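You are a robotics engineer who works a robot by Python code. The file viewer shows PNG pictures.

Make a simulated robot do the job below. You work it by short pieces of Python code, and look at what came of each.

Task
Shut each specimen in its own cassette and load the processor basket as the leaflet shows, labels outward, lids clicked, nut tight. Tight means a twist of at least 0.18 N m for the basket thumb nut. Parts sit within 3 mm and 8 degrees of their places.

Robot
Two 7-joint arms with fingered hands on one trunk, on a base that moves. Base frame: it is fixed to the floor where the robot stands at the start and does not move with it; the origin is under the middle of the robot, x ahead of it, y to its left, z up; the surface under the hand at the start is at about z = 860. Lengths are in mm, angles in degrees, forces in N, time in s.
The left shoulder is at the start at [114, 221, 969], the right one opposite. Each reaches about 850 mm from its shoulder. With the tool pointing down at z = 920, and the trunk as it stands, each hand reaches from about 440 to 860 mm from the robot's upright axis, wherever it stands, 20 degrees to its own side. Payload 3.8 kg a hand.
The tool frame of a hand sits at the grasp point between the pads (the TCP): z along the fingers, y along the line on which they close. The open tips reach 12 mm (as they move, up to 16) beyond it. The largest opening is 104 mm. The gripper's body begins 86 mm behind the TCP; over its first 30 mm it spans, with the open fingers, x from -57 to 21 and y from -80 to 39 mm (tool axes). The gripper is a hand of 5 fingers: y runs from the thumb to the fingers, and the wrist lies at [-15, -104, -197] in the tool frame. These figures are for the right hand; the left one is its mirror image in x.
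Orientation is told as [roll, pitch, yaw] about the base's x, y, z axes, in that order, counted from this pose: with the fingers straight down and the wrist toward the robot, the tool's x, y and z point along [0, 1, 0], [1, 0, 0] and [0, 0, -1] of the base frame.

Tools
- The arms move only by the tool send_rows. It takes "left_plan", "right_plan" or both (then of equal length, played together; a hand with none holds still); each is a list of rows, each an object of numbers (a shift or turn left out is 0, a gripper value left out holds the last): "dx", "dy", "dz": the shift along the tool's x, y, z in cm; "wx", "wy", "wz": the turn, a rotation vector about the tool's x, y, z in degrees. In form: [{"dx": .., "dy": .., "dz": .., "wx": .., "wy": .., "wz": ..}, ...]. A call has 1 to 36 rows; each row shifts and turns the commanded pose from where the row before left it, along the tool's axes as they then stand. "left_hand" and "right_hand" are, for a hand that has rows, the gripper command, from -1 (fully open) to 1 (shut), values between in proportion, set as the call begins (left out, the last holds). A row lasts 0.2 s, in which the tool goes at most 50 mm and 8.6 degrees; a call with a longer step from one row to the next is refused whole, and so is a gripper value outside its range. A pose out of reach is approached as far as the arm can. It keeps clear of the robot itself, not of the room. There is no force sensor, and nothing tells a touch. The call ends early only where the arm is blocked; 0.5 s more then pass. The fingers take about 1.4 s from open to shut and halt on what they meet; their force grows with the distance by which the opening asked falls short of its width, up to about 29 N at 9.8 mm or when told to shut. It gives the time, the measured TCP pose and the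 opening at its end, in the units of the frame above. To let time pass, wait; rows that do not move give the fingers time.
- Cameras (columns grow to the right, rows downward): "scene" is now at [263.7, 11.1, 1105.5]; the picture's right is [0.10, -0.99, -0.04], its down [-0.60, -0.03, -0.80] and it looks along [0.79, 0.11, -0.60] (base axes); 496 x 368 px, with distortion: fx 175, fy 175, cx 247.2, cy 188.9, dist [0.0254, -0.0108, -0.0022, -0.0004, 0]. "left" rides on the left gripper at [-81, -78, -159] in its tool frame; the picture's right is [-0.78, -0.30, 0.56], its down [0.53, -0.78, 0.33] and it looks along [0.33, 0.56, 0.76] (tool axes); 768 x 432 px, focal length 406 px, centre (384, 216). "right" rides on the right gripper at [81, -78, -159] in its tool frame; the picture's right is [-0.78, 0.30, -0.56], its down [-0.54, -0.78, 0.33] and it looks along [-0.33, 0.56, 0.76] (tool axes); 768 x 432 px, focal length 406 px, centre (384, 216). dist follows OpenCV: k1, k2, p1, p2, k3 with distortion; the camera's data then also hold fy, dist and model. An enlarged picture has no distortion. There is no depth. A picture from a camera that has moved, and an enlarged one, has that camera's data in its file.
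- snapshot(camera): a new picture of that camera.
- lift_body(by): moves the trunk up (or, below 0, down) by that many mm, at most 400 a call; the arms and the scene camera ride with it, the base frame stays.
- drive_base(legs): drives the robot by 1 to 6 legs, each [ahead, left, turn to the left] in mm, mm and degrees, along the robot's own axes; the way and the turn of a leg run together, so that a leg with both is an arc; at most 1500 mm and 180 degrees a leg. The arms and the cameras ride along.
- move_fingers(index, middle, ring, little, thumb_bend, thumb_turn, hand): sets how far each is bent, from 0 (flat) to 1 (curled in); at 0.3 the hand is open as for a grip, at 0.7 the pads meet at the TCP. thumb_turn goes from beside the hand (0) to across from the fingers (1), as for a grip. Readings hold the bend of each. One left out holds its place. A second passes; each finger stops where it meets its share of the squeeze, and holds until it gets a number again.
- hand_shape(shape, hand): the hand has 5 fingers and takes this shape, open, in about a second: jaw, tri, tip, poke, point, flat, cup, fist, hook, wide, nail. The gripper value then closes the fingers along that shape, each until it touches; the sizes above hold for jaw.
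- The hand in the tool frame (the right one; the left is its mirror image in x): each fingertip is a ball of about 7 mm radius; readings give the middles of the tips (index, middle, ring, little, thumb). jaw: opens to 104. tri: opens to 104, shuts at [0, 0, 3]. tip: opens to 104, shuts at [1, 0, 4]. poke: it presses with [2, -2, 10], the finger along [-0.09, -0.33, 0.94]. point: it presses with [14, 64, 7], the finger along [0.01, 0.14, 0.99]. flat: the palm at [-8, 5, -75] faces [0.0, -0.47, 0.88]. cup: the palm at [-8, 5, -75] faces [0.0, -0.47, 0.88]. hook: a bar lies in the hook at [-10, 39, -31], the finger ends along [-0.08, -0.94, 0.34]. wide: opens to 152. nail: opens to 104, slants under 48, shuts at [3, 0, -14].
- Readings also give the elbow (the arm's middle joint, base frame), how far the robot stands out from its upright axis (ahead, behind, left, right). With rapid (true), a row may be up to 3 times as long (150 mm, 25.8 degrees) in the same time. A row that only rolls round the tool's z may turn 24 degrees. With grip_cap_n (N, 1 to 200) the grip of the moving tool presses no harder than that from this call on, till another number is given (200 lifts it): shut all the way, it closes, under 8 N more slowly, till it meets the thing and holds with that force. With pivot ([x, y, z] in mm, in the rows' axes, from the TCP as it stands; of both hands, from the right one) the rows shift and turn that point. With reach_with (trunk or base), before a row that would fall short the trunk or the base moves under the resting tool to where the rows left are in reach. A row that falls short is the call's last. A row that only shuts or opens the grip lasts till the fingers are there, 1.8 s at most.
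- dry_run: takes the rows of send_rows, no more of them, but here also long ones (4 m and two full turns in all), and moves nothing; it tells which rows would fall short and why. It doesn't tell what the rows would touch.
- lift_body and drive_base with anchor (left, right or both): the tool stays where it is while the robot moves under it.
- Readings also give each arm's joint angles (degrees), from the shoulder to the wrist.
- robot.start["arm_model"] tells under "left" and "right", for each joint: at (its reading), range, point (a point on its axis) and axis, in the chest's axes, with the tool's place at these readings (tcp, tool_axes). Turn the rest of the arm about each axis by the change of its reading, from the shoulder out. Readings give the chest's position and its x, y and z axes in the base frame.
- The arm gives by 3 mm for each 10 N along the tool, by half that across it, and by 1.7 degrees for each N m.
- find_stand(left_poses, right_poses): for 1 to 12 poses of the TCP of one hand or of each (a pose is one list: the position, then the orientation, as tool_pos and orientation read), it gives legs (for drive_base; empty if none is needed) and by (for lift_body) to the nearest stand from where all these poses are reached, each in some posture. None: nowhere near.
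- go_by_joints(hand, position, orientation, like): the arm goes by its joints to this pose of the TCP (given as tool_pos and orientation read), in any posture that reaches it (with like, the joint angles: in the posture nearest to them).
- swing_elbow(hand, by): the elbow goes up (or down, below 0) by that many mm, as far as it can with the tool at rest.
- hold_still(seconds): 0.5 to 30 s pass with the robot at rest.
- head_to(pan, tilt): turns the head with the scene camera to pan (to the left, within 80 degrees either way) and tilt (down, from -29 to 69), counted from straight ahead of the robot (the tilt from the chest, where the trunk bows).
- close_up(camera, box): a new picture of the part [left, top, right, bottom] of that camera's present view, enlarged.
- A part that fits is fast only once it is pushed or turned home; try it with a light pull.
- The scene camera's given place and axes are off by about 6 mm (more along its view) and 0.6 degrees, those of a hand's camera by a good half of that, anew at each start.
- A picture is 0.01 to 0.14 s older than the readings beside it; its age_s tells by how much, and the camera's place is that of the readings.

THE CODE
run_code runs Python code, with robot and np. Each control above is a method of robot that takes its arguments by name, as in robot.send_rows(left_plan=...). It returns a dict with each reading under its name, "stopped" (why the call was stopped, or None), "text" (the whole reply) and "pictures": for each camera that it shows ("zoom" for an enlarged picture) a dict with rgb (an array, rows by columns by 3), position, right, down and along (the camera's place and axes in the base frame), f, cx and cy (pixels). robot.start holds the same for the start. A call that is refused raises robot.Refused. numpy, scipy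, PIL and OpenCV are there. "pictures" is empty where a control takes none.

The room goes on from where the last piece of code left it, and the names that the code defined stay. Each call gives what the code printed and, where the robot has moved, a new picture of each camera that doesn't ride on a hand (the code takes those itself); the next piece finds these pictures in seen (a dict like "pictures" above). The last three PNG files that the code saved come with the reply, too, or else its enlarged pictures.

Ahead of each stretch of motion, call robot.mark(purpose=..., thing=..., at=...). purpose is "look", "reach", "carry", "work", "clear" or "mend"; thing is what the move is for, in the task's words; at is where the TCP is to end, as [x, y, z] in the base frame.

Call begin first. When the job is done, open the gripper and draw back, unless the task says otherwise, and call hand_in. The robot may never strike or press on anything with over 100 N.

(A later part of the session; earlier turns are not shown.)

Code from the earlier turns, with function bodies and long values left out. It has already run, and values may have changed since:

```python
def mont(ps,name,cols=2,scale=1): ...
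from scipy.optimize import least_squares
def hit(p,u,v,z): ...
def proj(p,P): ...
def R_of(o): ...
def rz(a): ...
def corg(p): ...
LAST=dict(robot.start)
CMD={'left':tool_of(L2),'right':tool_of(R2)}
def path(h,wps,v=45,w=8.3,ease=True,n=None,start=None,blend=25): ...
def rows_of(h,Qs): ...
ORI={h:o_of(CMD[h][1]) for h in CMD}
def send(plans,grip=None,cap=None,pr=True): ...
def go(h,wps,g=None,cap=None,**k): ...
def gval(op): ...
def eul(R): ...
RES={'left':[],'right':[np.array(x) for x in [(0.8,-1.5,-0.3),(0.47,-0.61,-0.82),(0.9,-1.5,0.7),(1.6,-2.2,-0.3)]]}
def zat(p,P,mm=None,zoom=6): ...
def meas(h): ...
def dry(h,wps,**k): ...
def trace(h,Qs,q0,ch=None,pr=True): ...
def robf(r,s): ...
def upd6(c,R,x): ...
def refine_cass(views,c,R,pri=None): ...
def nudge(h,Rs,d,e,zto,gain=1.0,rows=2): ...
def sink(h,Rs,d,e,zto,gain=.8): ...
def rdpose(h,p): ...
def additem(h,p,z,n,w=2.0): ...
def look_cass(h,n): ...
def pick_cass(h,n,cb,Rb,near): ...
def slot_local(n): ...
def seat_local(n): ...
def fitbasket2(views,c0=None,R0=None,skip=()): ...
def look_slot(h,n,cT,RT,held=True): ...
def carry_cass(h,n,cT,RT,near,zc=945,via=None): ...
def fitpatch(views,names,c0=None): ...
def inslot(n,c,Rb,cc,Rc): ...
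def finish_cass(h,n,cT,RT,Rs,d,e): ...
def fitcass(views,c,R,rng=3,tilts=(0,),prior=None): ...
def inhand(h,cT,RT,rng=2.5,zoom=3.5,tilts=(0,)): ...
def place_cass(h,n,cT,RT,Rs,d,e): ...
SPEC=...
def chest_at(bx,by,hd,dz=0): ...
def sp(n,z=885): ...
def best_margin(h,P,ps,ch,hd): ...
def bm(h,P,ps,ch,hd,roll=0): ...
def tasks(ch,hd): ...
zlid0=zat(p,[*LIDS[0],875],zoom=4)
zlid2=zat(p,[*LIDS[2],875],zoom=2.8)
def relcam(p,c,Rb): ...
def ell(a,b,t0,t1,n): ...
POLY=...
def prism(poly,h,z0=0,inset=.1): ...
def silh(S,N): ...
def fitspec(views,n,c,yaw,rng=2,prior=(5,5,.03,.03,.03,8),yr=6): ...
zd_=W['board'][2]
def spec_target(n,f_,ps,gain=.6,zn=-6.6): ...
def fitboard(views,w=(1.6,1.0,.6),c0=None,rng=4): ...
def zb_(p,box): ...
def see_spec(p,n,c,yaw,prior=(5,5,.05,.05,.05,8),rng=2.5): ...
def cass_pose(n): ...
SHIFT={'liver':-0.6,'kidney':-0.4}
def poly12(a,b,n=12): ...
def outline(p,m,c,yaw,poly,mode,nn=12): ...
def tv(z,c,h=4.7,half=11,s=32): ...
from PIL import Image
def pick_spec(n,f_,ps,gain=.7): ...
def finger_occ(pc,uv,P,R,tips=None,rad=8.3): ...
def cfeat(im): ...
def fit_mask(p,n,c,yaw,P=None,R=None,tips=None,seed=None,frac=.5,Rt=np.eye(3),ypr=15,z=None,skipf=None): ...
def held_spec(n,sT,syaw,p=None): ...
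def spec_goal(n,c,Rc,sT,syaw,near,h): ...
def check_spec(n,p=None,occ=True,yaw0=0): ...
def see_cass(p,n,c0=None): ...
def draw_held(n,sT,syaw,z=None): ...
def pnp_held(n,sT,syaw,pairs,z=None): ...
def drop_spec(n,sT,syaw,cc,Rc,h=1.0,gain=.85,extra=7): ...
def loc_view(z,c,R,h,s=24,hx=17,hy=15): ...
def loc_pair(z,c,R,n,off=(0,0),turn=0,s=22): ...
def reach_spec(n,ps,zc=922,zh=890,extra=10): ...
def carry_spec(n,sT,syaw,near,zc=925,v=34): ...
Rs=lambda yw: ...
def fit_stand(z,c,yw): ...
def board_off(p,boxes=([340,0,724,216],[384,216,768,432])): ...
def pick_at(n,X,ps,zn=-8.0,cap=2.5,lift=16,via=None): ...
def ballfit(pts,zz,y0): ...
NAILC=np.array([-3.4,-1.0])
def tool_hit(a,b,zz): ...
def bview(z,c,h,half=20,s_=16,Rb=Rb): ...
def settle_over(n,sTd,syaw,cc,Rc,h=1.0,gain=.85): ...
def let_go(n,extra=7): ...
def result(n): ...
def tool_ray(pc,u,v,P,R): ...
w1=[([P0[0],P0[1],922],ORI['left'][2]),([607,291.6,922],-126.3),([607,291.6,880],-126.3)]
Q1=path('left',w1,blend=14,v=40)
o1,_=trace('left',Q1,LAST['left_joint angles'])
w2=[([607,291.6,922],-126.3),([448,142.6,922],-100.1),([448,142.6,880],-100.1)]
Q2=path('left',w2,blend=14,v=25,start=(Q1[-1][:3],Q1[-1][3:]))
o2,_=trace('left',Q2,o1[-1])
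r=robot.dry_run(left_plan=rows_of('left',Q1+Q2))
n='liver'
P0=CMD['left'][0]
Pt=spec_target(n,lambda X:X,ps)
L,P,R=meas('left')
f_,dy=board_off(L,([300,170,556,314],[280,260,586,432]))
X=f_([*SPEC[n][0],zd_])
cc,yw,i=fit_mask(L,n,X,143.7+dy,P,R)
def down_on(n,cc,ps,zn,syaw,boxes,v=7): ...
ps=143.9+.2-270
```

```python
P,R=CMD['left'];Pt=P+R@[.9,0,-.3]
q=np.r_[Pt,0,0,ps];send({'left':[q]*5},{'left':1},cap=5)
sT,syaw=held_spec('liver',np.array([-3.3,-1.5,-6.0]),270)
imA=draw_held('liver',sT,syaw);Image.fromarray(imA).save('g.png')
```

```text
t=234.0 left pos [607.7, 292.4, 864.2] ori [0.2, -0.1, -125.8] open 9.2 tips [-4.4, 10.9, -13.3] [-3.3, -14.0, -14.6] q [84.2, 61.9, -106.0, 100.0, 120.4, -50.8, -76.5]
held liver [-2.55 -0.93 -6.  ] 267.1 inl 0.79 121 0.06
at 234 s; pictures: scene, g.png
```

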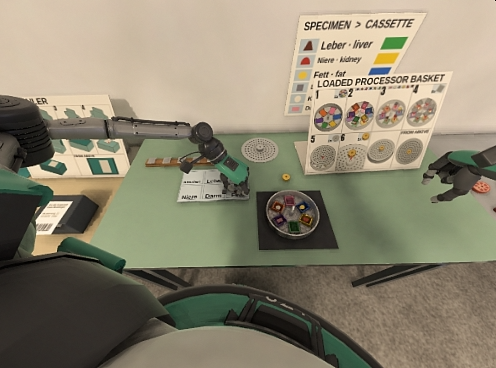

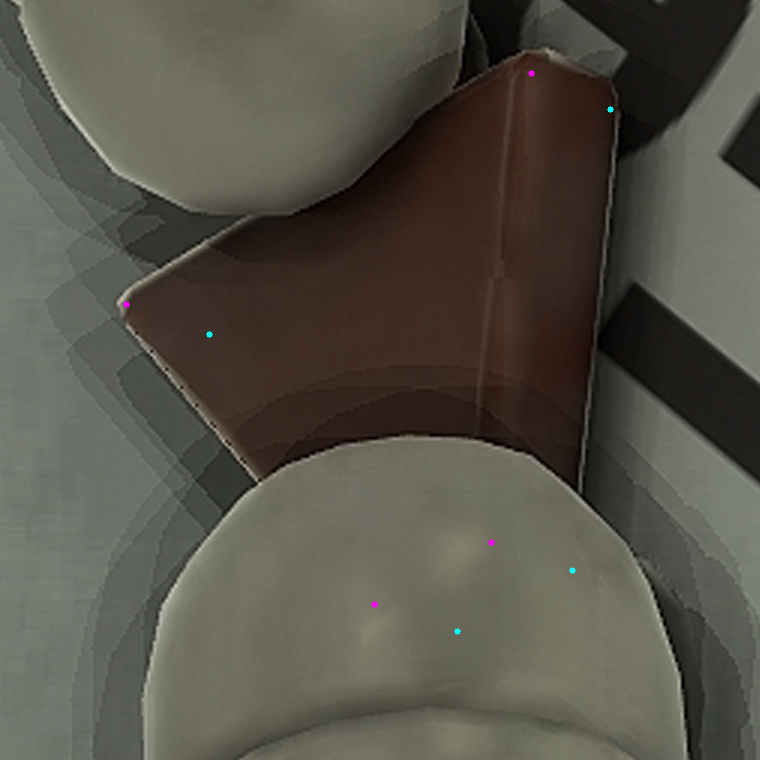

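```python
P0=CMD['left'][0]
robot.mark(purpose='carry',thing='liver specimen',at=[448,143,875])
go('left',[(P0+[0,0,14],ps),([553,240,886],-116.)],v=17,blend=8,cap=4)
p,P,R=meas('left');z0=zat(p,P+R@sT+[0,0,2],zoom=5);imB=draw_held('liver',sT,syaw,z0)
mont([imA,imB],'g.png')
```

```text
t=235.8 left pos [552.5, 241.5, 884.8] ori [0.2, 0.0, -116.1] open 8.7 tips [-4.4, 10.9, -13.3] [-3.3, -14.0, -14.6] q [90.2, 59.5, -110.8, 112.8, 106.9, -39.2, -47.6]
at 236 s; pictures: scene, g.png
```

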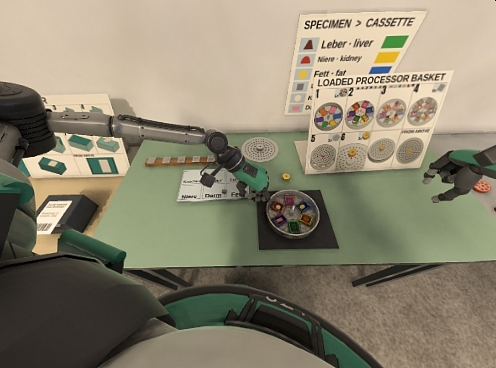

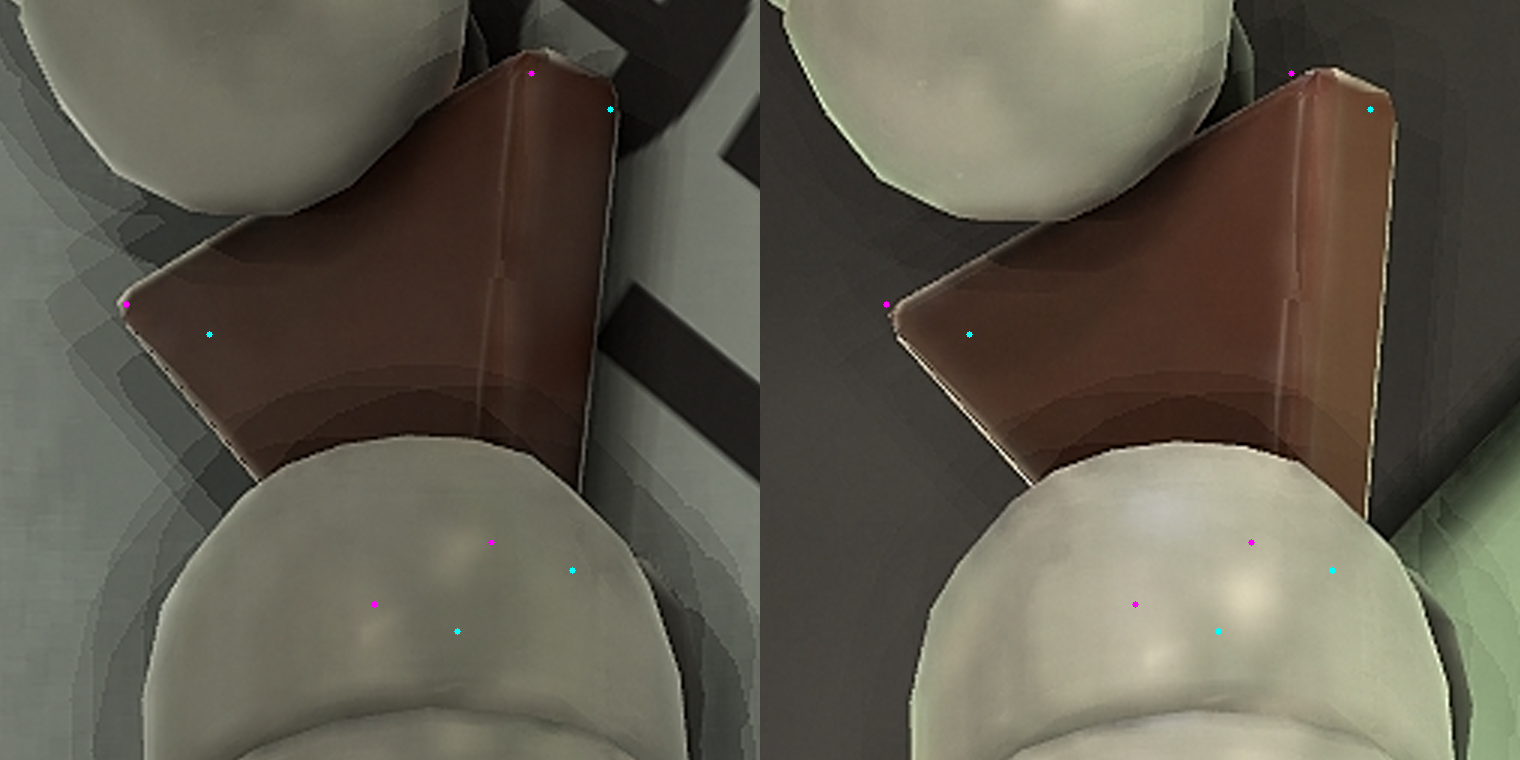

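```python
sTd=np.array([-2.4,-1.0,-6.3]);syaw=267.5
Pt,ps=spec_goal('liver',*cass_pose('green'),sTd,syaw,-100,4)
go('left',[([535,223,916],-113.),([Pt[0],Pt[1],916],ps),(Pt,ps)],v=24,blend=14)
p,P,R=meas('left');z0=zat(p,P+R@sT+[0,0,2],zoom=5);imC=draw_held('liver',sT,267.1,z0)
cc,Rc=see_cass(p,'green')
print(spec_goal('liver',cc,Rc,sTd,syaw,-100,1.0),CMD['left'][0])
mont([imB,imC,see_cass.last[2]['ims'][1]],'g.png')
```

```text
t=238.2 left pos [447.0, 144.3, 877.3] ori [-0.1, 0.1, -97.5] open 8.0 tips [-2.9, 10.3, -13.8] [-3.6, -14.3, -14.3] q [87.5, 39.6, -112.3, 121.2, 53.1, -36.3, 29.9]
basket seen off by [ 0.18 -0.28  0.45] [ -0.38   0.12 -10.22] inl 0.53 395 72 res [-0.62  1.18 -0.95]
(array([447.45, 143.28, 876.35]), np.float64(-97.81031763377393)) [447.2  143.33 878.82]
at 238 s; pictures: scene, g.png
```

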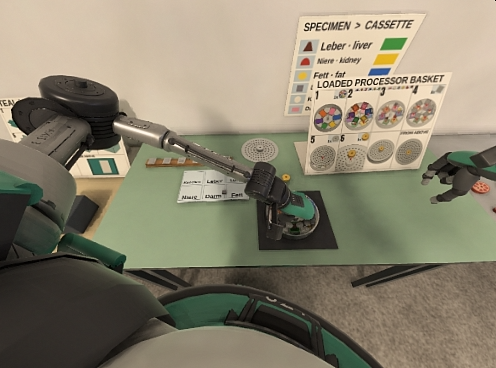

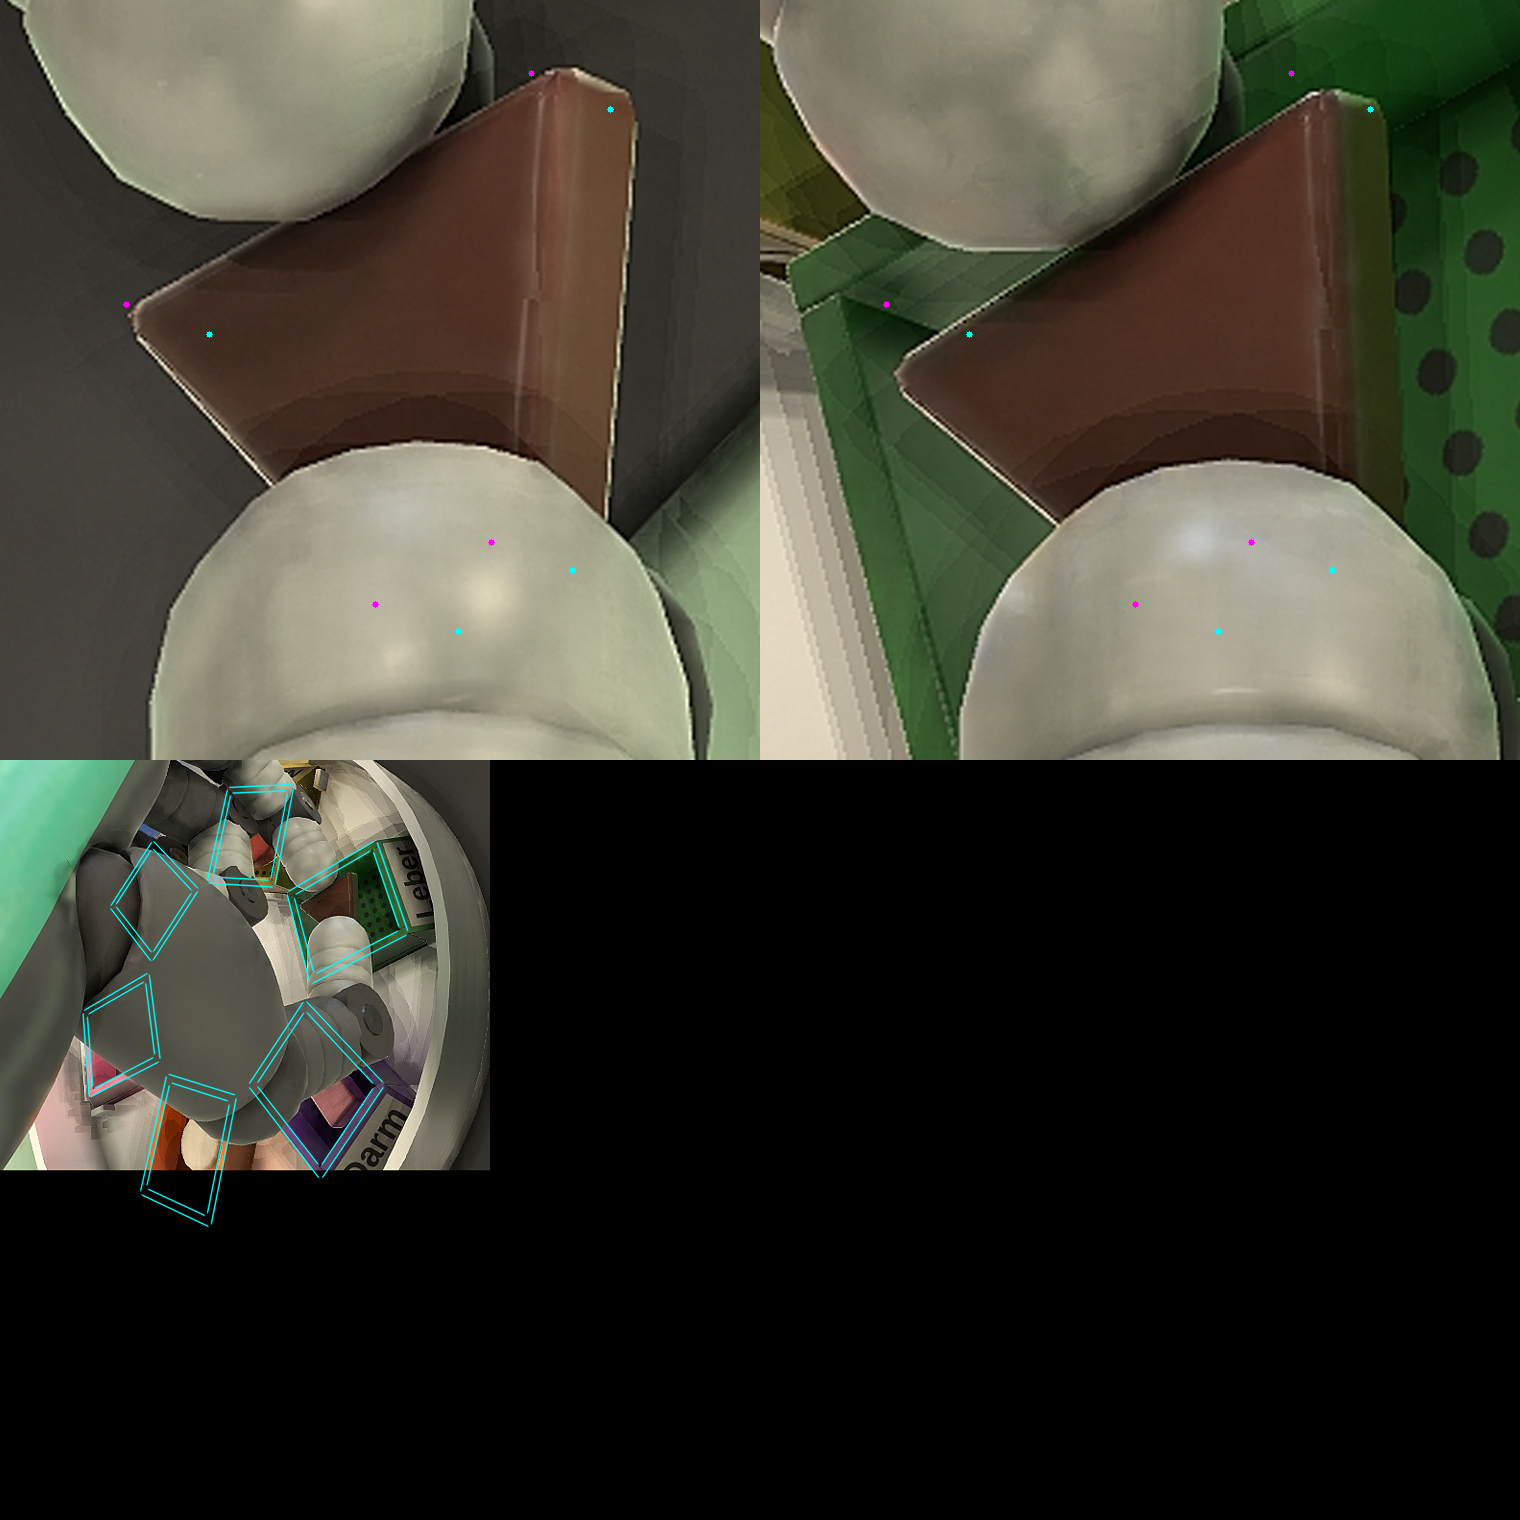

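```python
def pose_change(n,sT,syaw,z,pts,lines=()):
    """pts: (uv in the flat picture, height, uv now); lines: (uvA,uvB in the flat picture, height, uv now)"""
    P,R=CMD['left'];pc=corg(z);c=P+R@sT;R0=rz(ORI['left'][2]+syaw)
    u=proj(pc,np.c_[POLY[n],np.full(len(POLY[n]),4.75)]@R0.T+c)*3+1;m=u.mean(0).astype(int);o=np.array([max(m[0]-380,0),max(m[1]-380,0)])
    loc=lambda uv,h:R0.T@(hit(pc,*((np.array(uv)+o-1)/3),c[2]+h)-c)
    A=np.array([loc(a,h) for a,h,b in pts]);B=np.array([b for a,h,b in pts],float)
    Ls=[(np.array([loc(a,h),loc(a2,h)]),np.array(b,float)) for a,a2,h,b in lines]
    def f(x):
        c2,R2=upd6(c,R0,x);pr=lambda X:proj(pc,X@R2.T+c2)*3+1-o;r=list((pr(A)-B).ravel())
        for S,b in Ls:
            e=pr(S);t=(e[1]-e[0])/np.linalg.norm(e[1]-e[0]);r.append(t[0]*(b-e[0])[1]-t[1]*(b-e[0])[0])
        return np.r_[np.array(r)/3,(x[2]+1.5)/1.0]
    so=least_squares(f,np.zeros(6));c2,R2=upd6(c,R0,so.x);ctr=R.T@(c2+R2@[0,0,2.5]-P)
    print('rms',round(np.sqrt(np.mean(so.fun**2))*3,1),'centre in tool',ctr,'eul',eul(R2),'syaw',round((eul(R2)[2]-ORI['left'][2])%360,1),'sd',np.sqrt(np.diag(np.linalg.inv(so.jac.T@so.jac))));return ctr,R2
ctr,R2=pose_change('liver',sT,267.1,z0,[((120,303),4.6,(140,372)),((535,52),4.6,(565,92)),((615,88),.4,(618,105)),((497,275),5,(562,328))],
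  [((125,318),(262,480),4.6,(297,523)),((618,110),(582,490),.4,(644,520)),((497,275),(480,430),5,(566,465)),((135,290),(240,220),4.6,(310,248))])
```

```text
rms 2.9 centre in tool [-2.69 -2.11 -6.44] eul [ 14.28   4.95 174.26] syaw 271.9 sd [0.31 0.42 0.66 1.08 0.96 0.51]
at 238 s; pictures: none, as the robot has not moved
```

```python
sTd=np.array([ctr[0],ctr[1],-6.3]);syaw=271.9;SHIFT['liver']=-1.6
P,R=CMD['left'];Pt,ps=spec_goal('liver',cc+Rc@[.4,0,0],Rc,sTd,syaw,-100,1.0);print(Pt-P,ps)
go('left',[(Pt,ps)],v=4)
let_go('liver');result('liver')
```

```text
[-0.03 -0.3  -2.47] -102.21031763377391
t=239.0 left pos [447.8, 142.9, 876.0] ori [-0.1, 0.0, -102.2] open 8.0 tips [-2.9, 10.3, -13.8] [-3.6, -14.3, -14.3] q [89.4, 38.7, -114.2, 119.3, 59.5, -33.0, 21.5]
t=240.3 left pos [448.6, 142.6, 875.7] ori [-0.1, 0.0, -102.2] open 21.1 tips [-2.3, 17.5, -13.3] [-1.6, -19.5, -14.9] q [89.5, 38.7, -114.2, 119.4, 59.4, -33.0, 21.7]
basket seen off by [ 0.02  0.34 -0.75] [ -0.2   -0.06 -10.01] inl 0.58 388 67 res [ 0.44 -0.16  0.71]
[-0.1   0.07 -0.13] 0.8785714285714286 140 33 0.09245494778146462
at 240 s; pictures: scene, h.png
```

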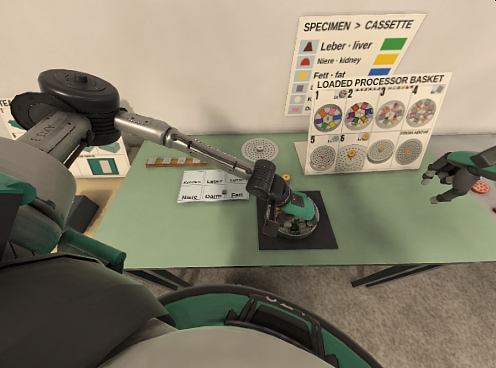

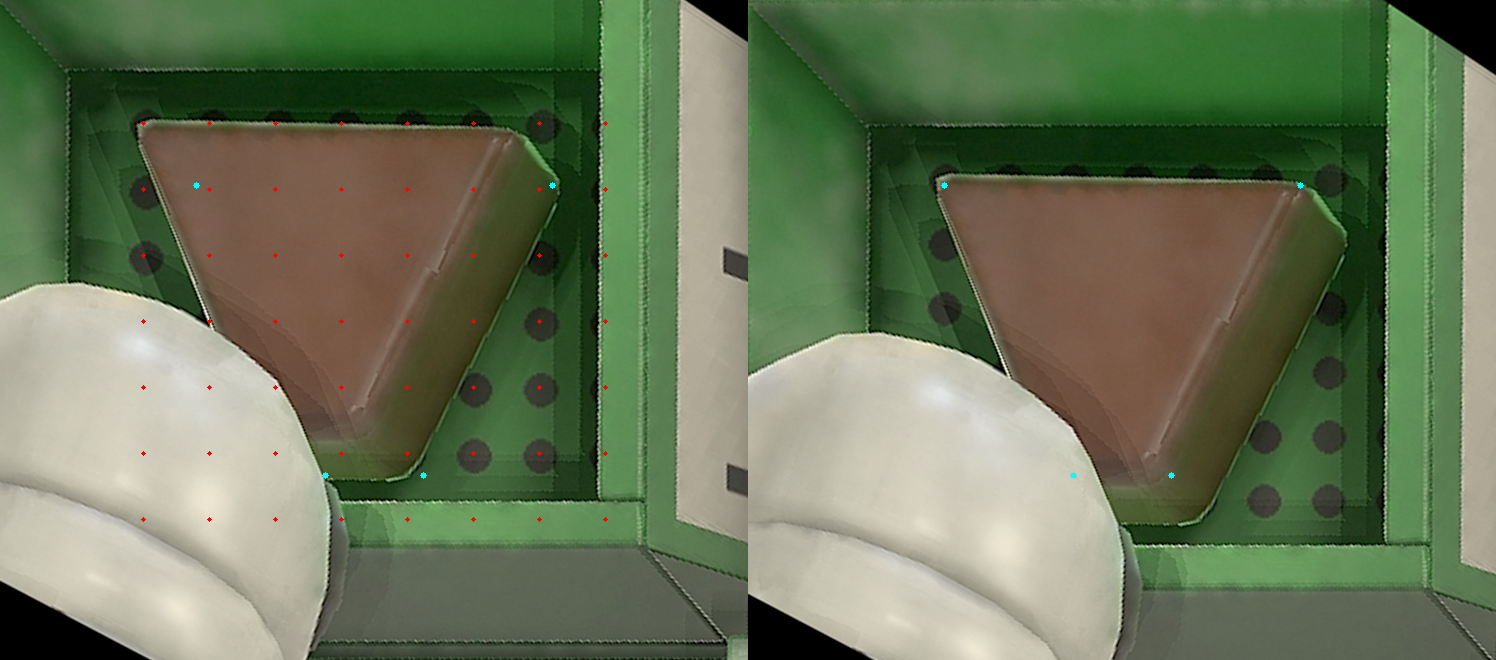

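```python
n='lung';P0=CMD['left'][0];ps=-101.8;Pt=spec_target(n,lambda X:X,ps)
wps=[([P0[0],P0[1],920],ORI['left'][2]),([Pt[0],Pt[1],920],ps),([Pt[0],Pt[1],876],ps)]
dry('left',wps,blend=14,v=40)
robot.mark(purpose='reach',thing='lung specimen',at=[round(float(x)) for x in Pt])
go('left',wps,g=gval(24),blend=14,v=40)
L,P,R=meas('left');print(RES['left'][-2:])
BX=([300,130,556,274],[280,260,586,432])
f_,dy=board_off(L,BX)
X=f_([*SPEC[n][0],zd_]);cc,yw,i=fit_mask(L,n,X,-11.8+dy,P,R);print(cc-X,yw-dy,i['inl'],i['n'],i['grow'])
mont([i['im'],L],'g.png')
```

```text
left 10 rows: every row is in reach
t=242.8 left pos [615.2, 333.3, 873.7] ori [-0.2, -0.2, -101.8] open 23.0 tips [-2.9, 19.0, -12.9] [-3.1, -20.0, -15.1] q [95.4, 74.7, -118.9, 111.4, 113.1, -36.8, -54.7]
[array([ 0.31,  2.54, -1.65]), array([ 0.19,  2.31, -2.3 ])]
board seen off by [-0.77 -0.98  1.86] [ 0.27 -0.19  0.33] n 90 inl 1.0 [0.1  0.16 0.25] res [ 0.25  2.42 -1.98]
[ 0.06 -0.51  0.  ] -12.312529640746911 0.6476510067114094 298 -0.09
at 243 s; pictures: scene, g.png
```

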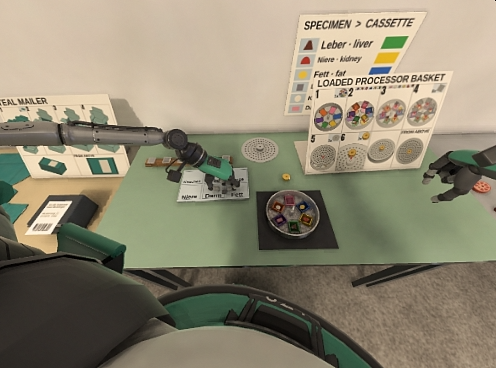

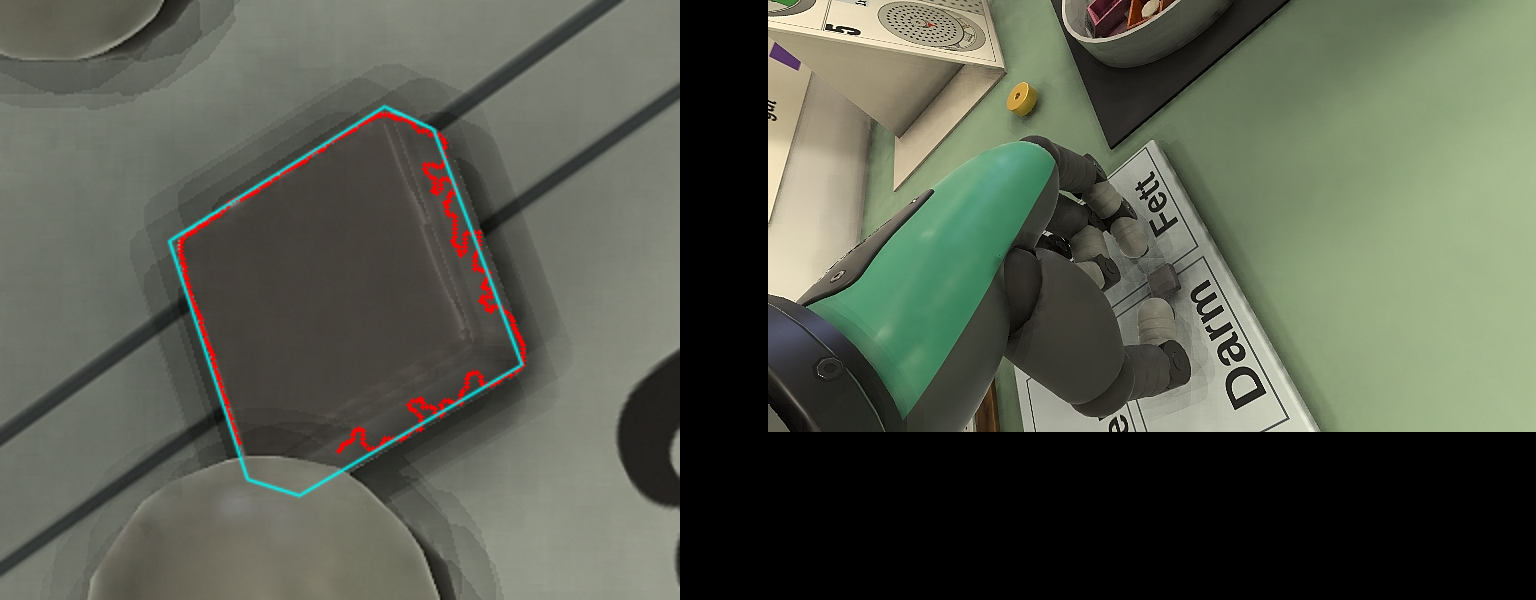

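```python
SPEC['lung']=(SPEC['lung'][0]+[-.1,-.3],-12.0,'pink')
ps=-12.0+.2-90
sT,syaw=down_on('lung',f_([*SPEC[n][0],zd_]),ps,-6.5,90,BX)
P,R=CMD['left'];d=np.array([sT[0]+3.4,0,sT[2]*-1-6.5]);d[2]=np.clip(-6.6-sT[2],-1,1.5)*-1
print('correction',d)
```

```text
t=243.5 left pos [615.5, 330.2, 864.5] ori [-0.2, -0.2, -101.6] open 23.0 tips [-2.9, 19.0, -12.9] [-3.1, -20.0, -15.1] q [94.0, 73.6, -119.0, 110.6, 113.0, -35.4, -55.1]
board seen off by [-0.75 -0.89  0.9 ] [ 0.23 -0.17  0.27] n 81 inl 1.0 [0.12 0.21 0.3 ] res [ 0.84  1.37 -0.6 ]
in tool [-3.52 -1.14 -5.57] 89.94959572040469 0.92 0.06 by board [-3.43 -1.13 -5.57]
correction [-0.12  0.    1.  ]
at 244 s; pictures: scene, g.png
```

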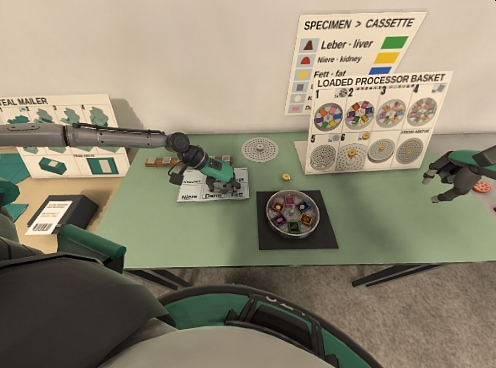

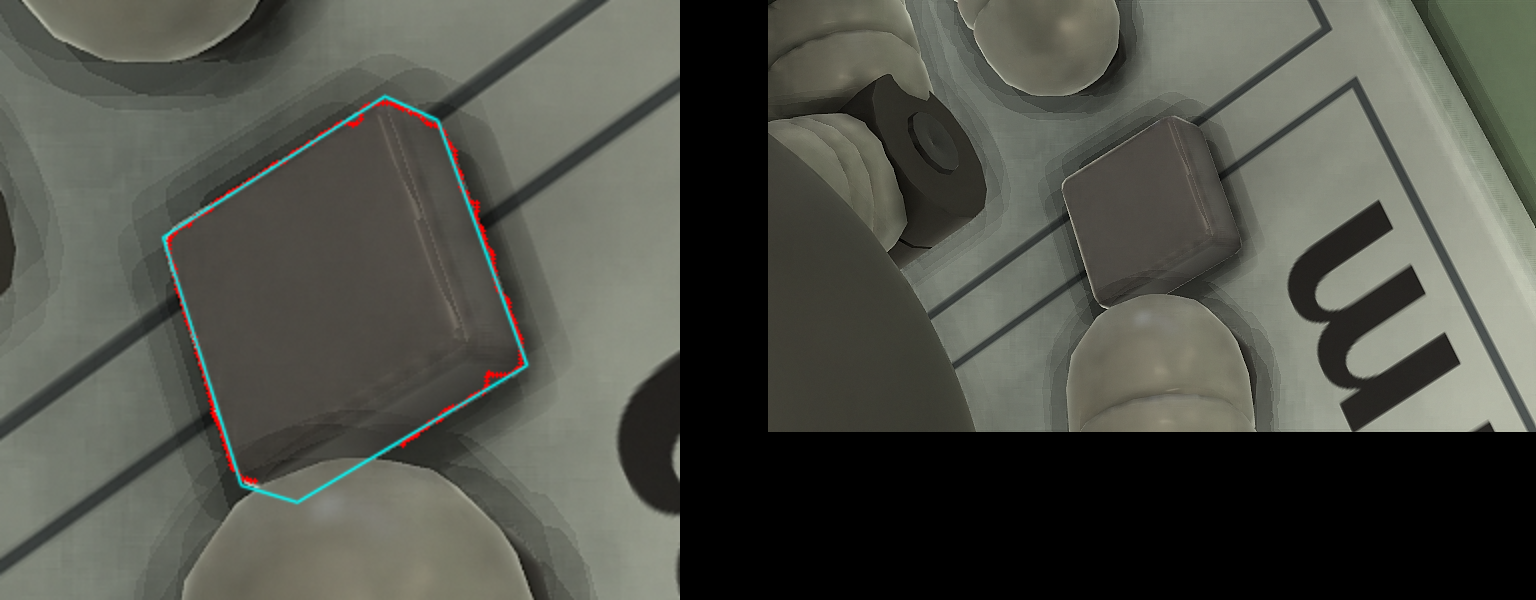

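```python
Pt=P+R@[0,0,1.3]
q=np.r_[Pt,0,0,ps];send({'left':[q]*5},{'left':1},cap=4)
sT,syaw=held_spec('lung',np.array([-3.4,-1.5,-6.5]),90)
imA=draw_held('lung',sT,syaw);Image.fromarray(imA).save('g.png')
Pg,pg=spec_goal('lung',*cass_pose('pink'),np.array([sT[0],sT[1],-6.3]),syaw,-100,3.5);print(Pg,pg)
wps=[(Pt+[0,0,14],ps),([575,228,897],ps),([Pg[0],Pg[1],897],pg),(Pg,pg)]
dry('left',wps,v=26,blend=12)
```

```text
t=245.0 left pos [616.8, 331.3, 863.3] ori [-0.2, -0.2, -101.7] open 9.2 tips [-3.9, 10.8, -12.4] [-3.7, -13.9, -14.9] q [93.8, 73.5, -119.0, 110.5, 113.1, -35.3, -55.2]
held lung [-4.48 -1.02 -6.5 ] 90.2 inl 0.97 120 0.02
[537.16 126.44 878.32] -100.33782711480264
left 11 rows: every row is in reach
at 245 s; pictures: scene, g.png
```

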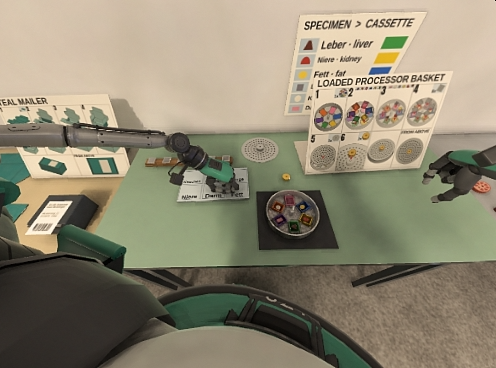

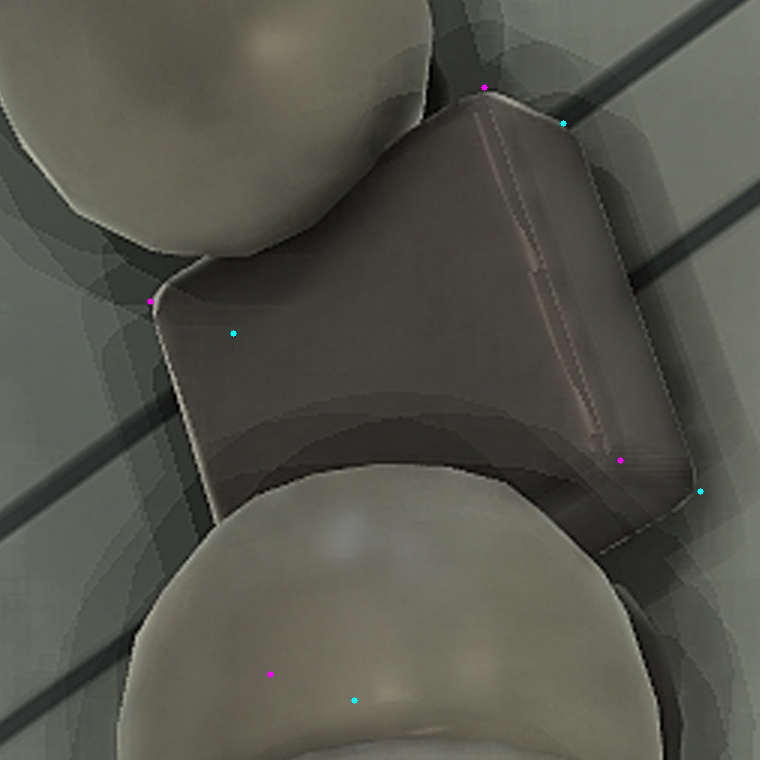

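```python
robot.mark(purpose='carry',thing='lung specimen',at=[round(float(x)) for x in Pg-[0,0,3]])
go('left',wps,v=26,blend=12)
p,P,R=meas('left');z0=zat(p,P+R@sT+[0,0,2],zoom=5);imC=draw_held('lung',sT,syaw,z0)
cc,Rc=see_cass(p,'pink')
print(spec_goal('lung',cc,Rc,np.array([sT[0],sT[1],-6.3]),syaw,-100,1.0),CMD['left'][0])
mont([imA,imC,see_cass.last[2]['ims'][1]],'g.png')
```

```text
t=247.7 left pos [538.2, 127.5, 879.6] ori [-0.2, -0.3, -100.6] open 7.0 tips [-3.5, 10.1, -12.9] [-3.7, -13.9, -14.9] q [95.6, 37.1, -118.6, 104.7, 87.1, -25.9, -3.9]
basket seen off by [-0.72 -0.1  -1.49] [-0.16  0.18 -9.99] inl 0.57 641 166 res [0.13 0.91 1.79]
(array([536.49, 126.37, 874.19]), np.float64(-100.32820023998234)) [537.16 126.44 878.32]
at 248 s; pictures: scene, g.png
```

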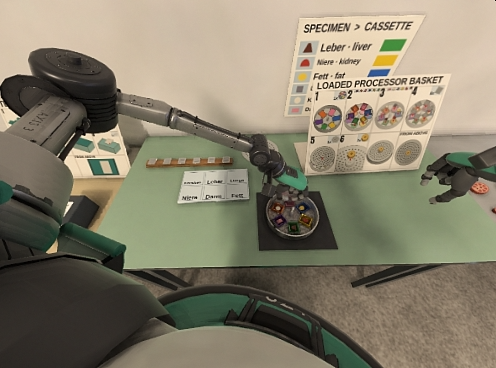

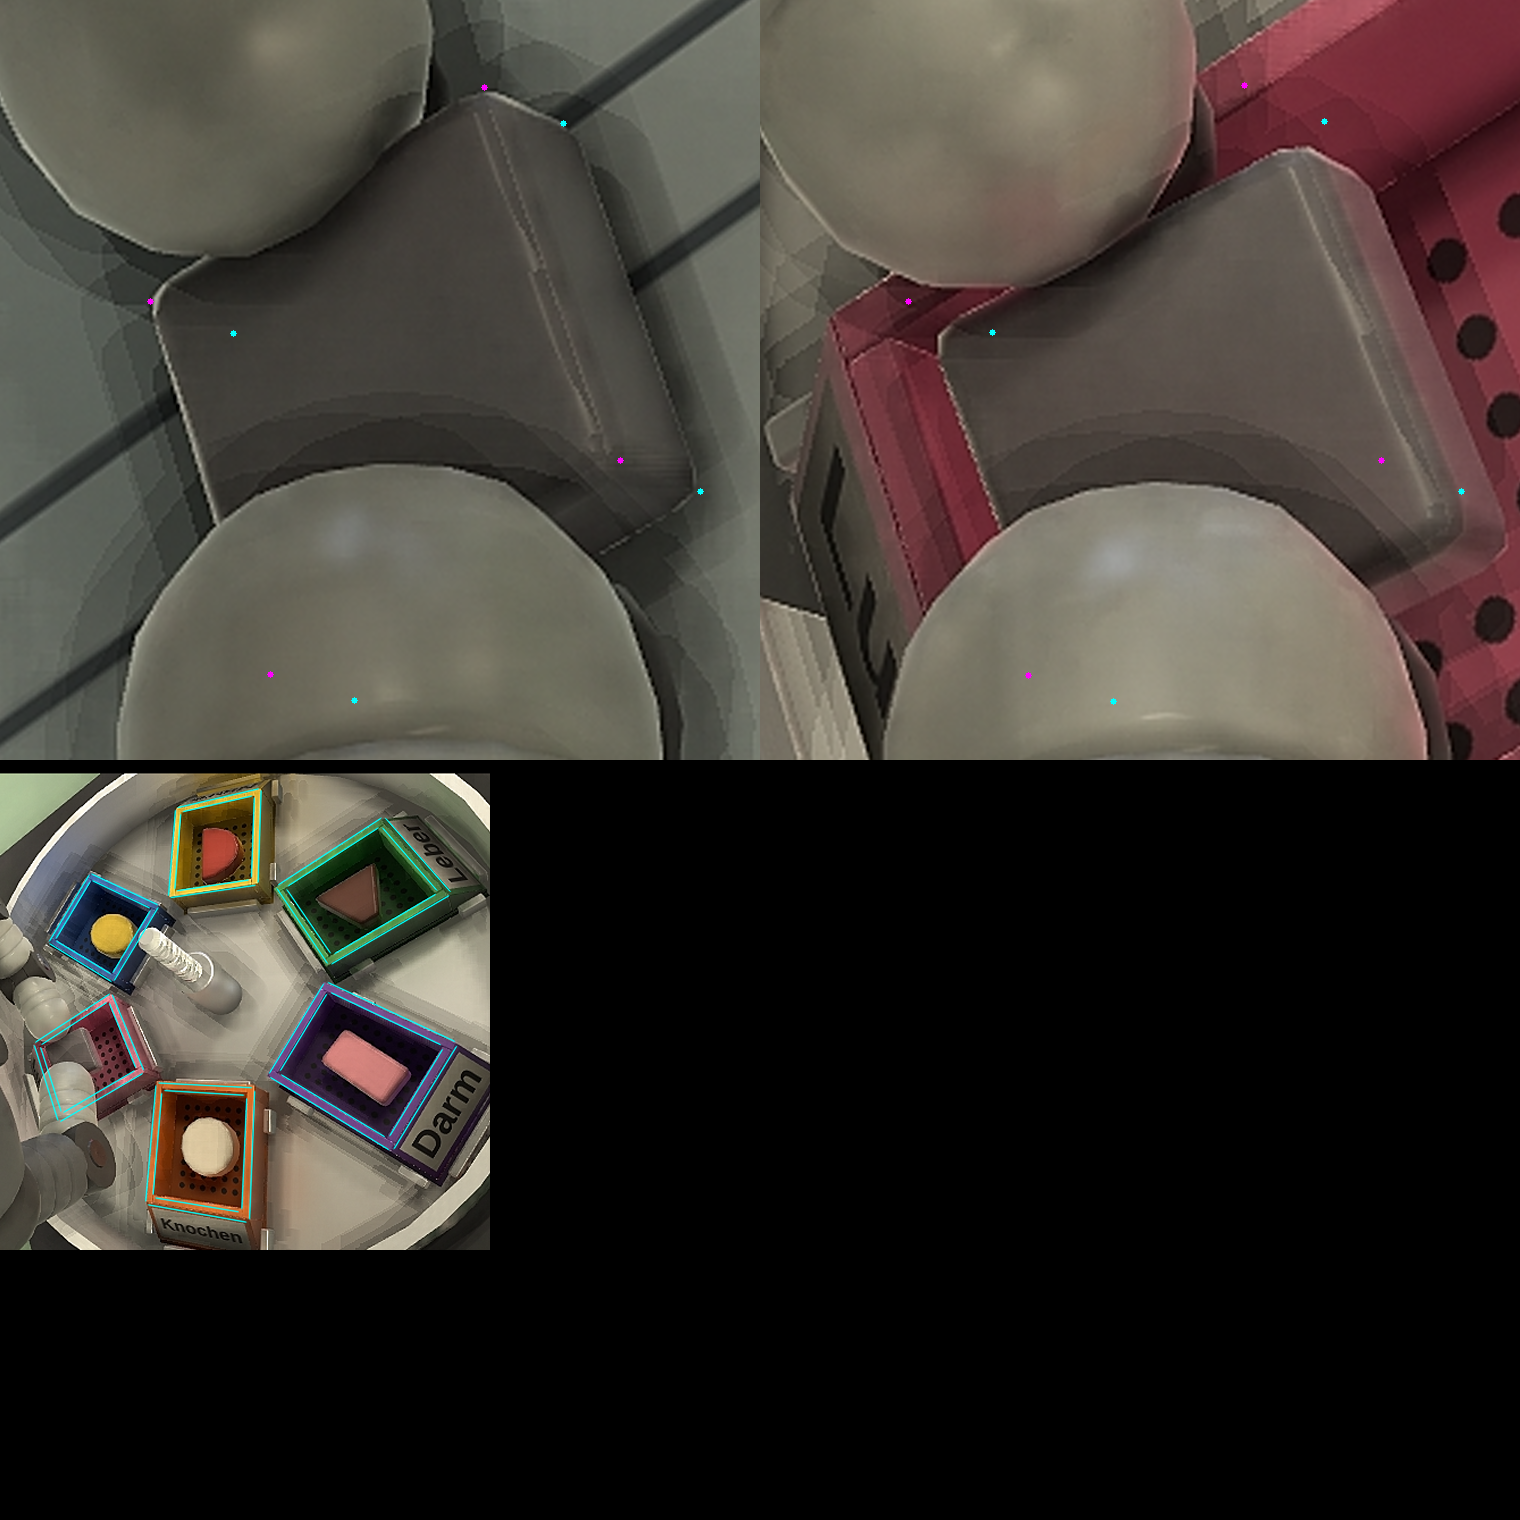

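```python
ctr,R2=pose_change('lung',sT,syaw,z0,[((155,305),4.6,(180,340)),((487,93),4.6,(540,148)),((572,135),.4,(608,190)),((697,485),.4,(745,548)),((537,268),5,(610,333)),((602,440),5,(678,512))],
  [((157,320),(217,520),4.6,(240,523)),((680,510),(600,553),.4,(636,617))])
```

```text
rms 2.3 centre in tool [-4.21 -2.19 -7.07] eul [ -6.74  -8.34 -10.71] syaw 89.6 sd [0.25 0.38 0.59 0.79 0.83 0.37]
at 248 s; pictures: none, as the robot has not moved
```

```python
sTd=np.array([ctr[0],ctr[1],-6.3]);syaw=89.6
P,R=CMD['left'];Pt,ps=spec_goal('lung',cc+Rc@[-1.0,.85,0],Rc,sTd,syaw,-100,1.2);print(Pt-P,ps)
go('left',[(Pt,ps)],v=4)
let_go('lung');result('lung')
```

```text
[-1.95 -0.11 -3.93] -99.69037312517969
t=248.4 left pos [535.8, 126.8, 874.8] ori [-0.2, -0.2, -99.5] open 7.0 tips [-3.5, 10.1, -12.9] [-3.7, -13.9, -14.9] q [95.3, 36.8, -119.1, 104.9, 84.2, -25.3, -0.5]
t=249.9 left pos [535.9, 126.8, 874.9] ori [-0.2, -0.3, -99.5] open 20.5 tips [-2.1, 17.7, -13.6] [-2.7, -18.3, -14.8] q [95.3, 36.8, -119.1, 104.9, 84.2, -25.3, -0.5]
basket seen off by [-0.82  0.   -0.77] [ -0.2    0.2  -10.35] inl 0.56 690 154 res [0.16 1.05 0.96]
[ 0.57  0.05 -0.6 ] 0.8601036269430051 193 21 0.053037095449257166
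at 250 s; pictures: scene, h.png
```

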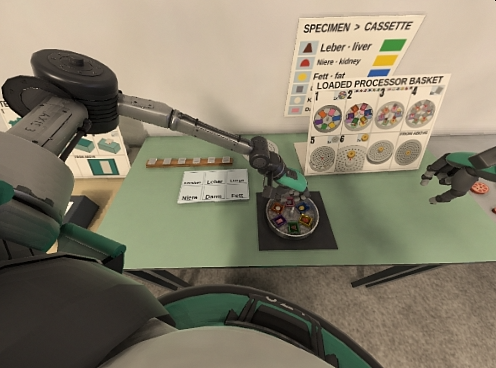

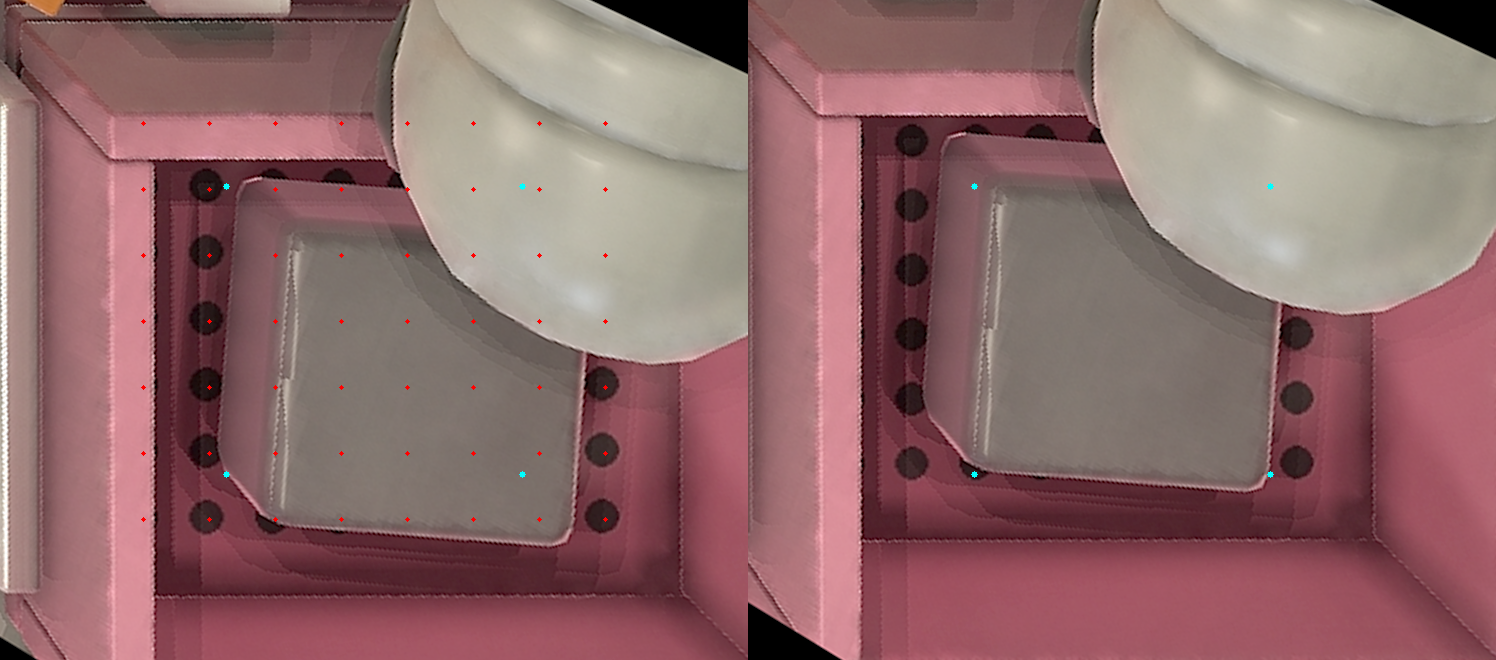

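```python
p,P,R=meas('left');ims=[]
for m,n_ in (('gut','purple'),('fat','blue')):
    c,Rb_=see_cass.b;cl,Rl=seat_local(n_);cc,Rc=c+Rb_@cl,Rb_@Rl
    z=zat(p,cc+Rc@[-4.5,0,5],zoom=4.5 if m=='gut' else 6);z3=zat(p,cc+Rc@[-4.5,0,5],zoom=3.5)
    c2,R2,i=refine_cass([z,z3],cc,Rc,[1,1,1,.3,.3,1]);print(Rc.T@(c2-cc),i['inl'],i['n'],i['nd'],i['dmed'])
    ims.append(loc_pair(z,c2,R2,m))
Image.fromarray(np.vstack(ims)).save('h.png')
mont([zlid0,zlid2],'g.png',1,scale=2)
```

```text
[-0.08 -0.17 -0.03] 0.9920634920634921 126 76 0.1101086656278787
[ 0.69 -0.05 -0.99] 0.928 125 36 0.0527280077277964
at 250 s; pictures: h.png, g.png
```

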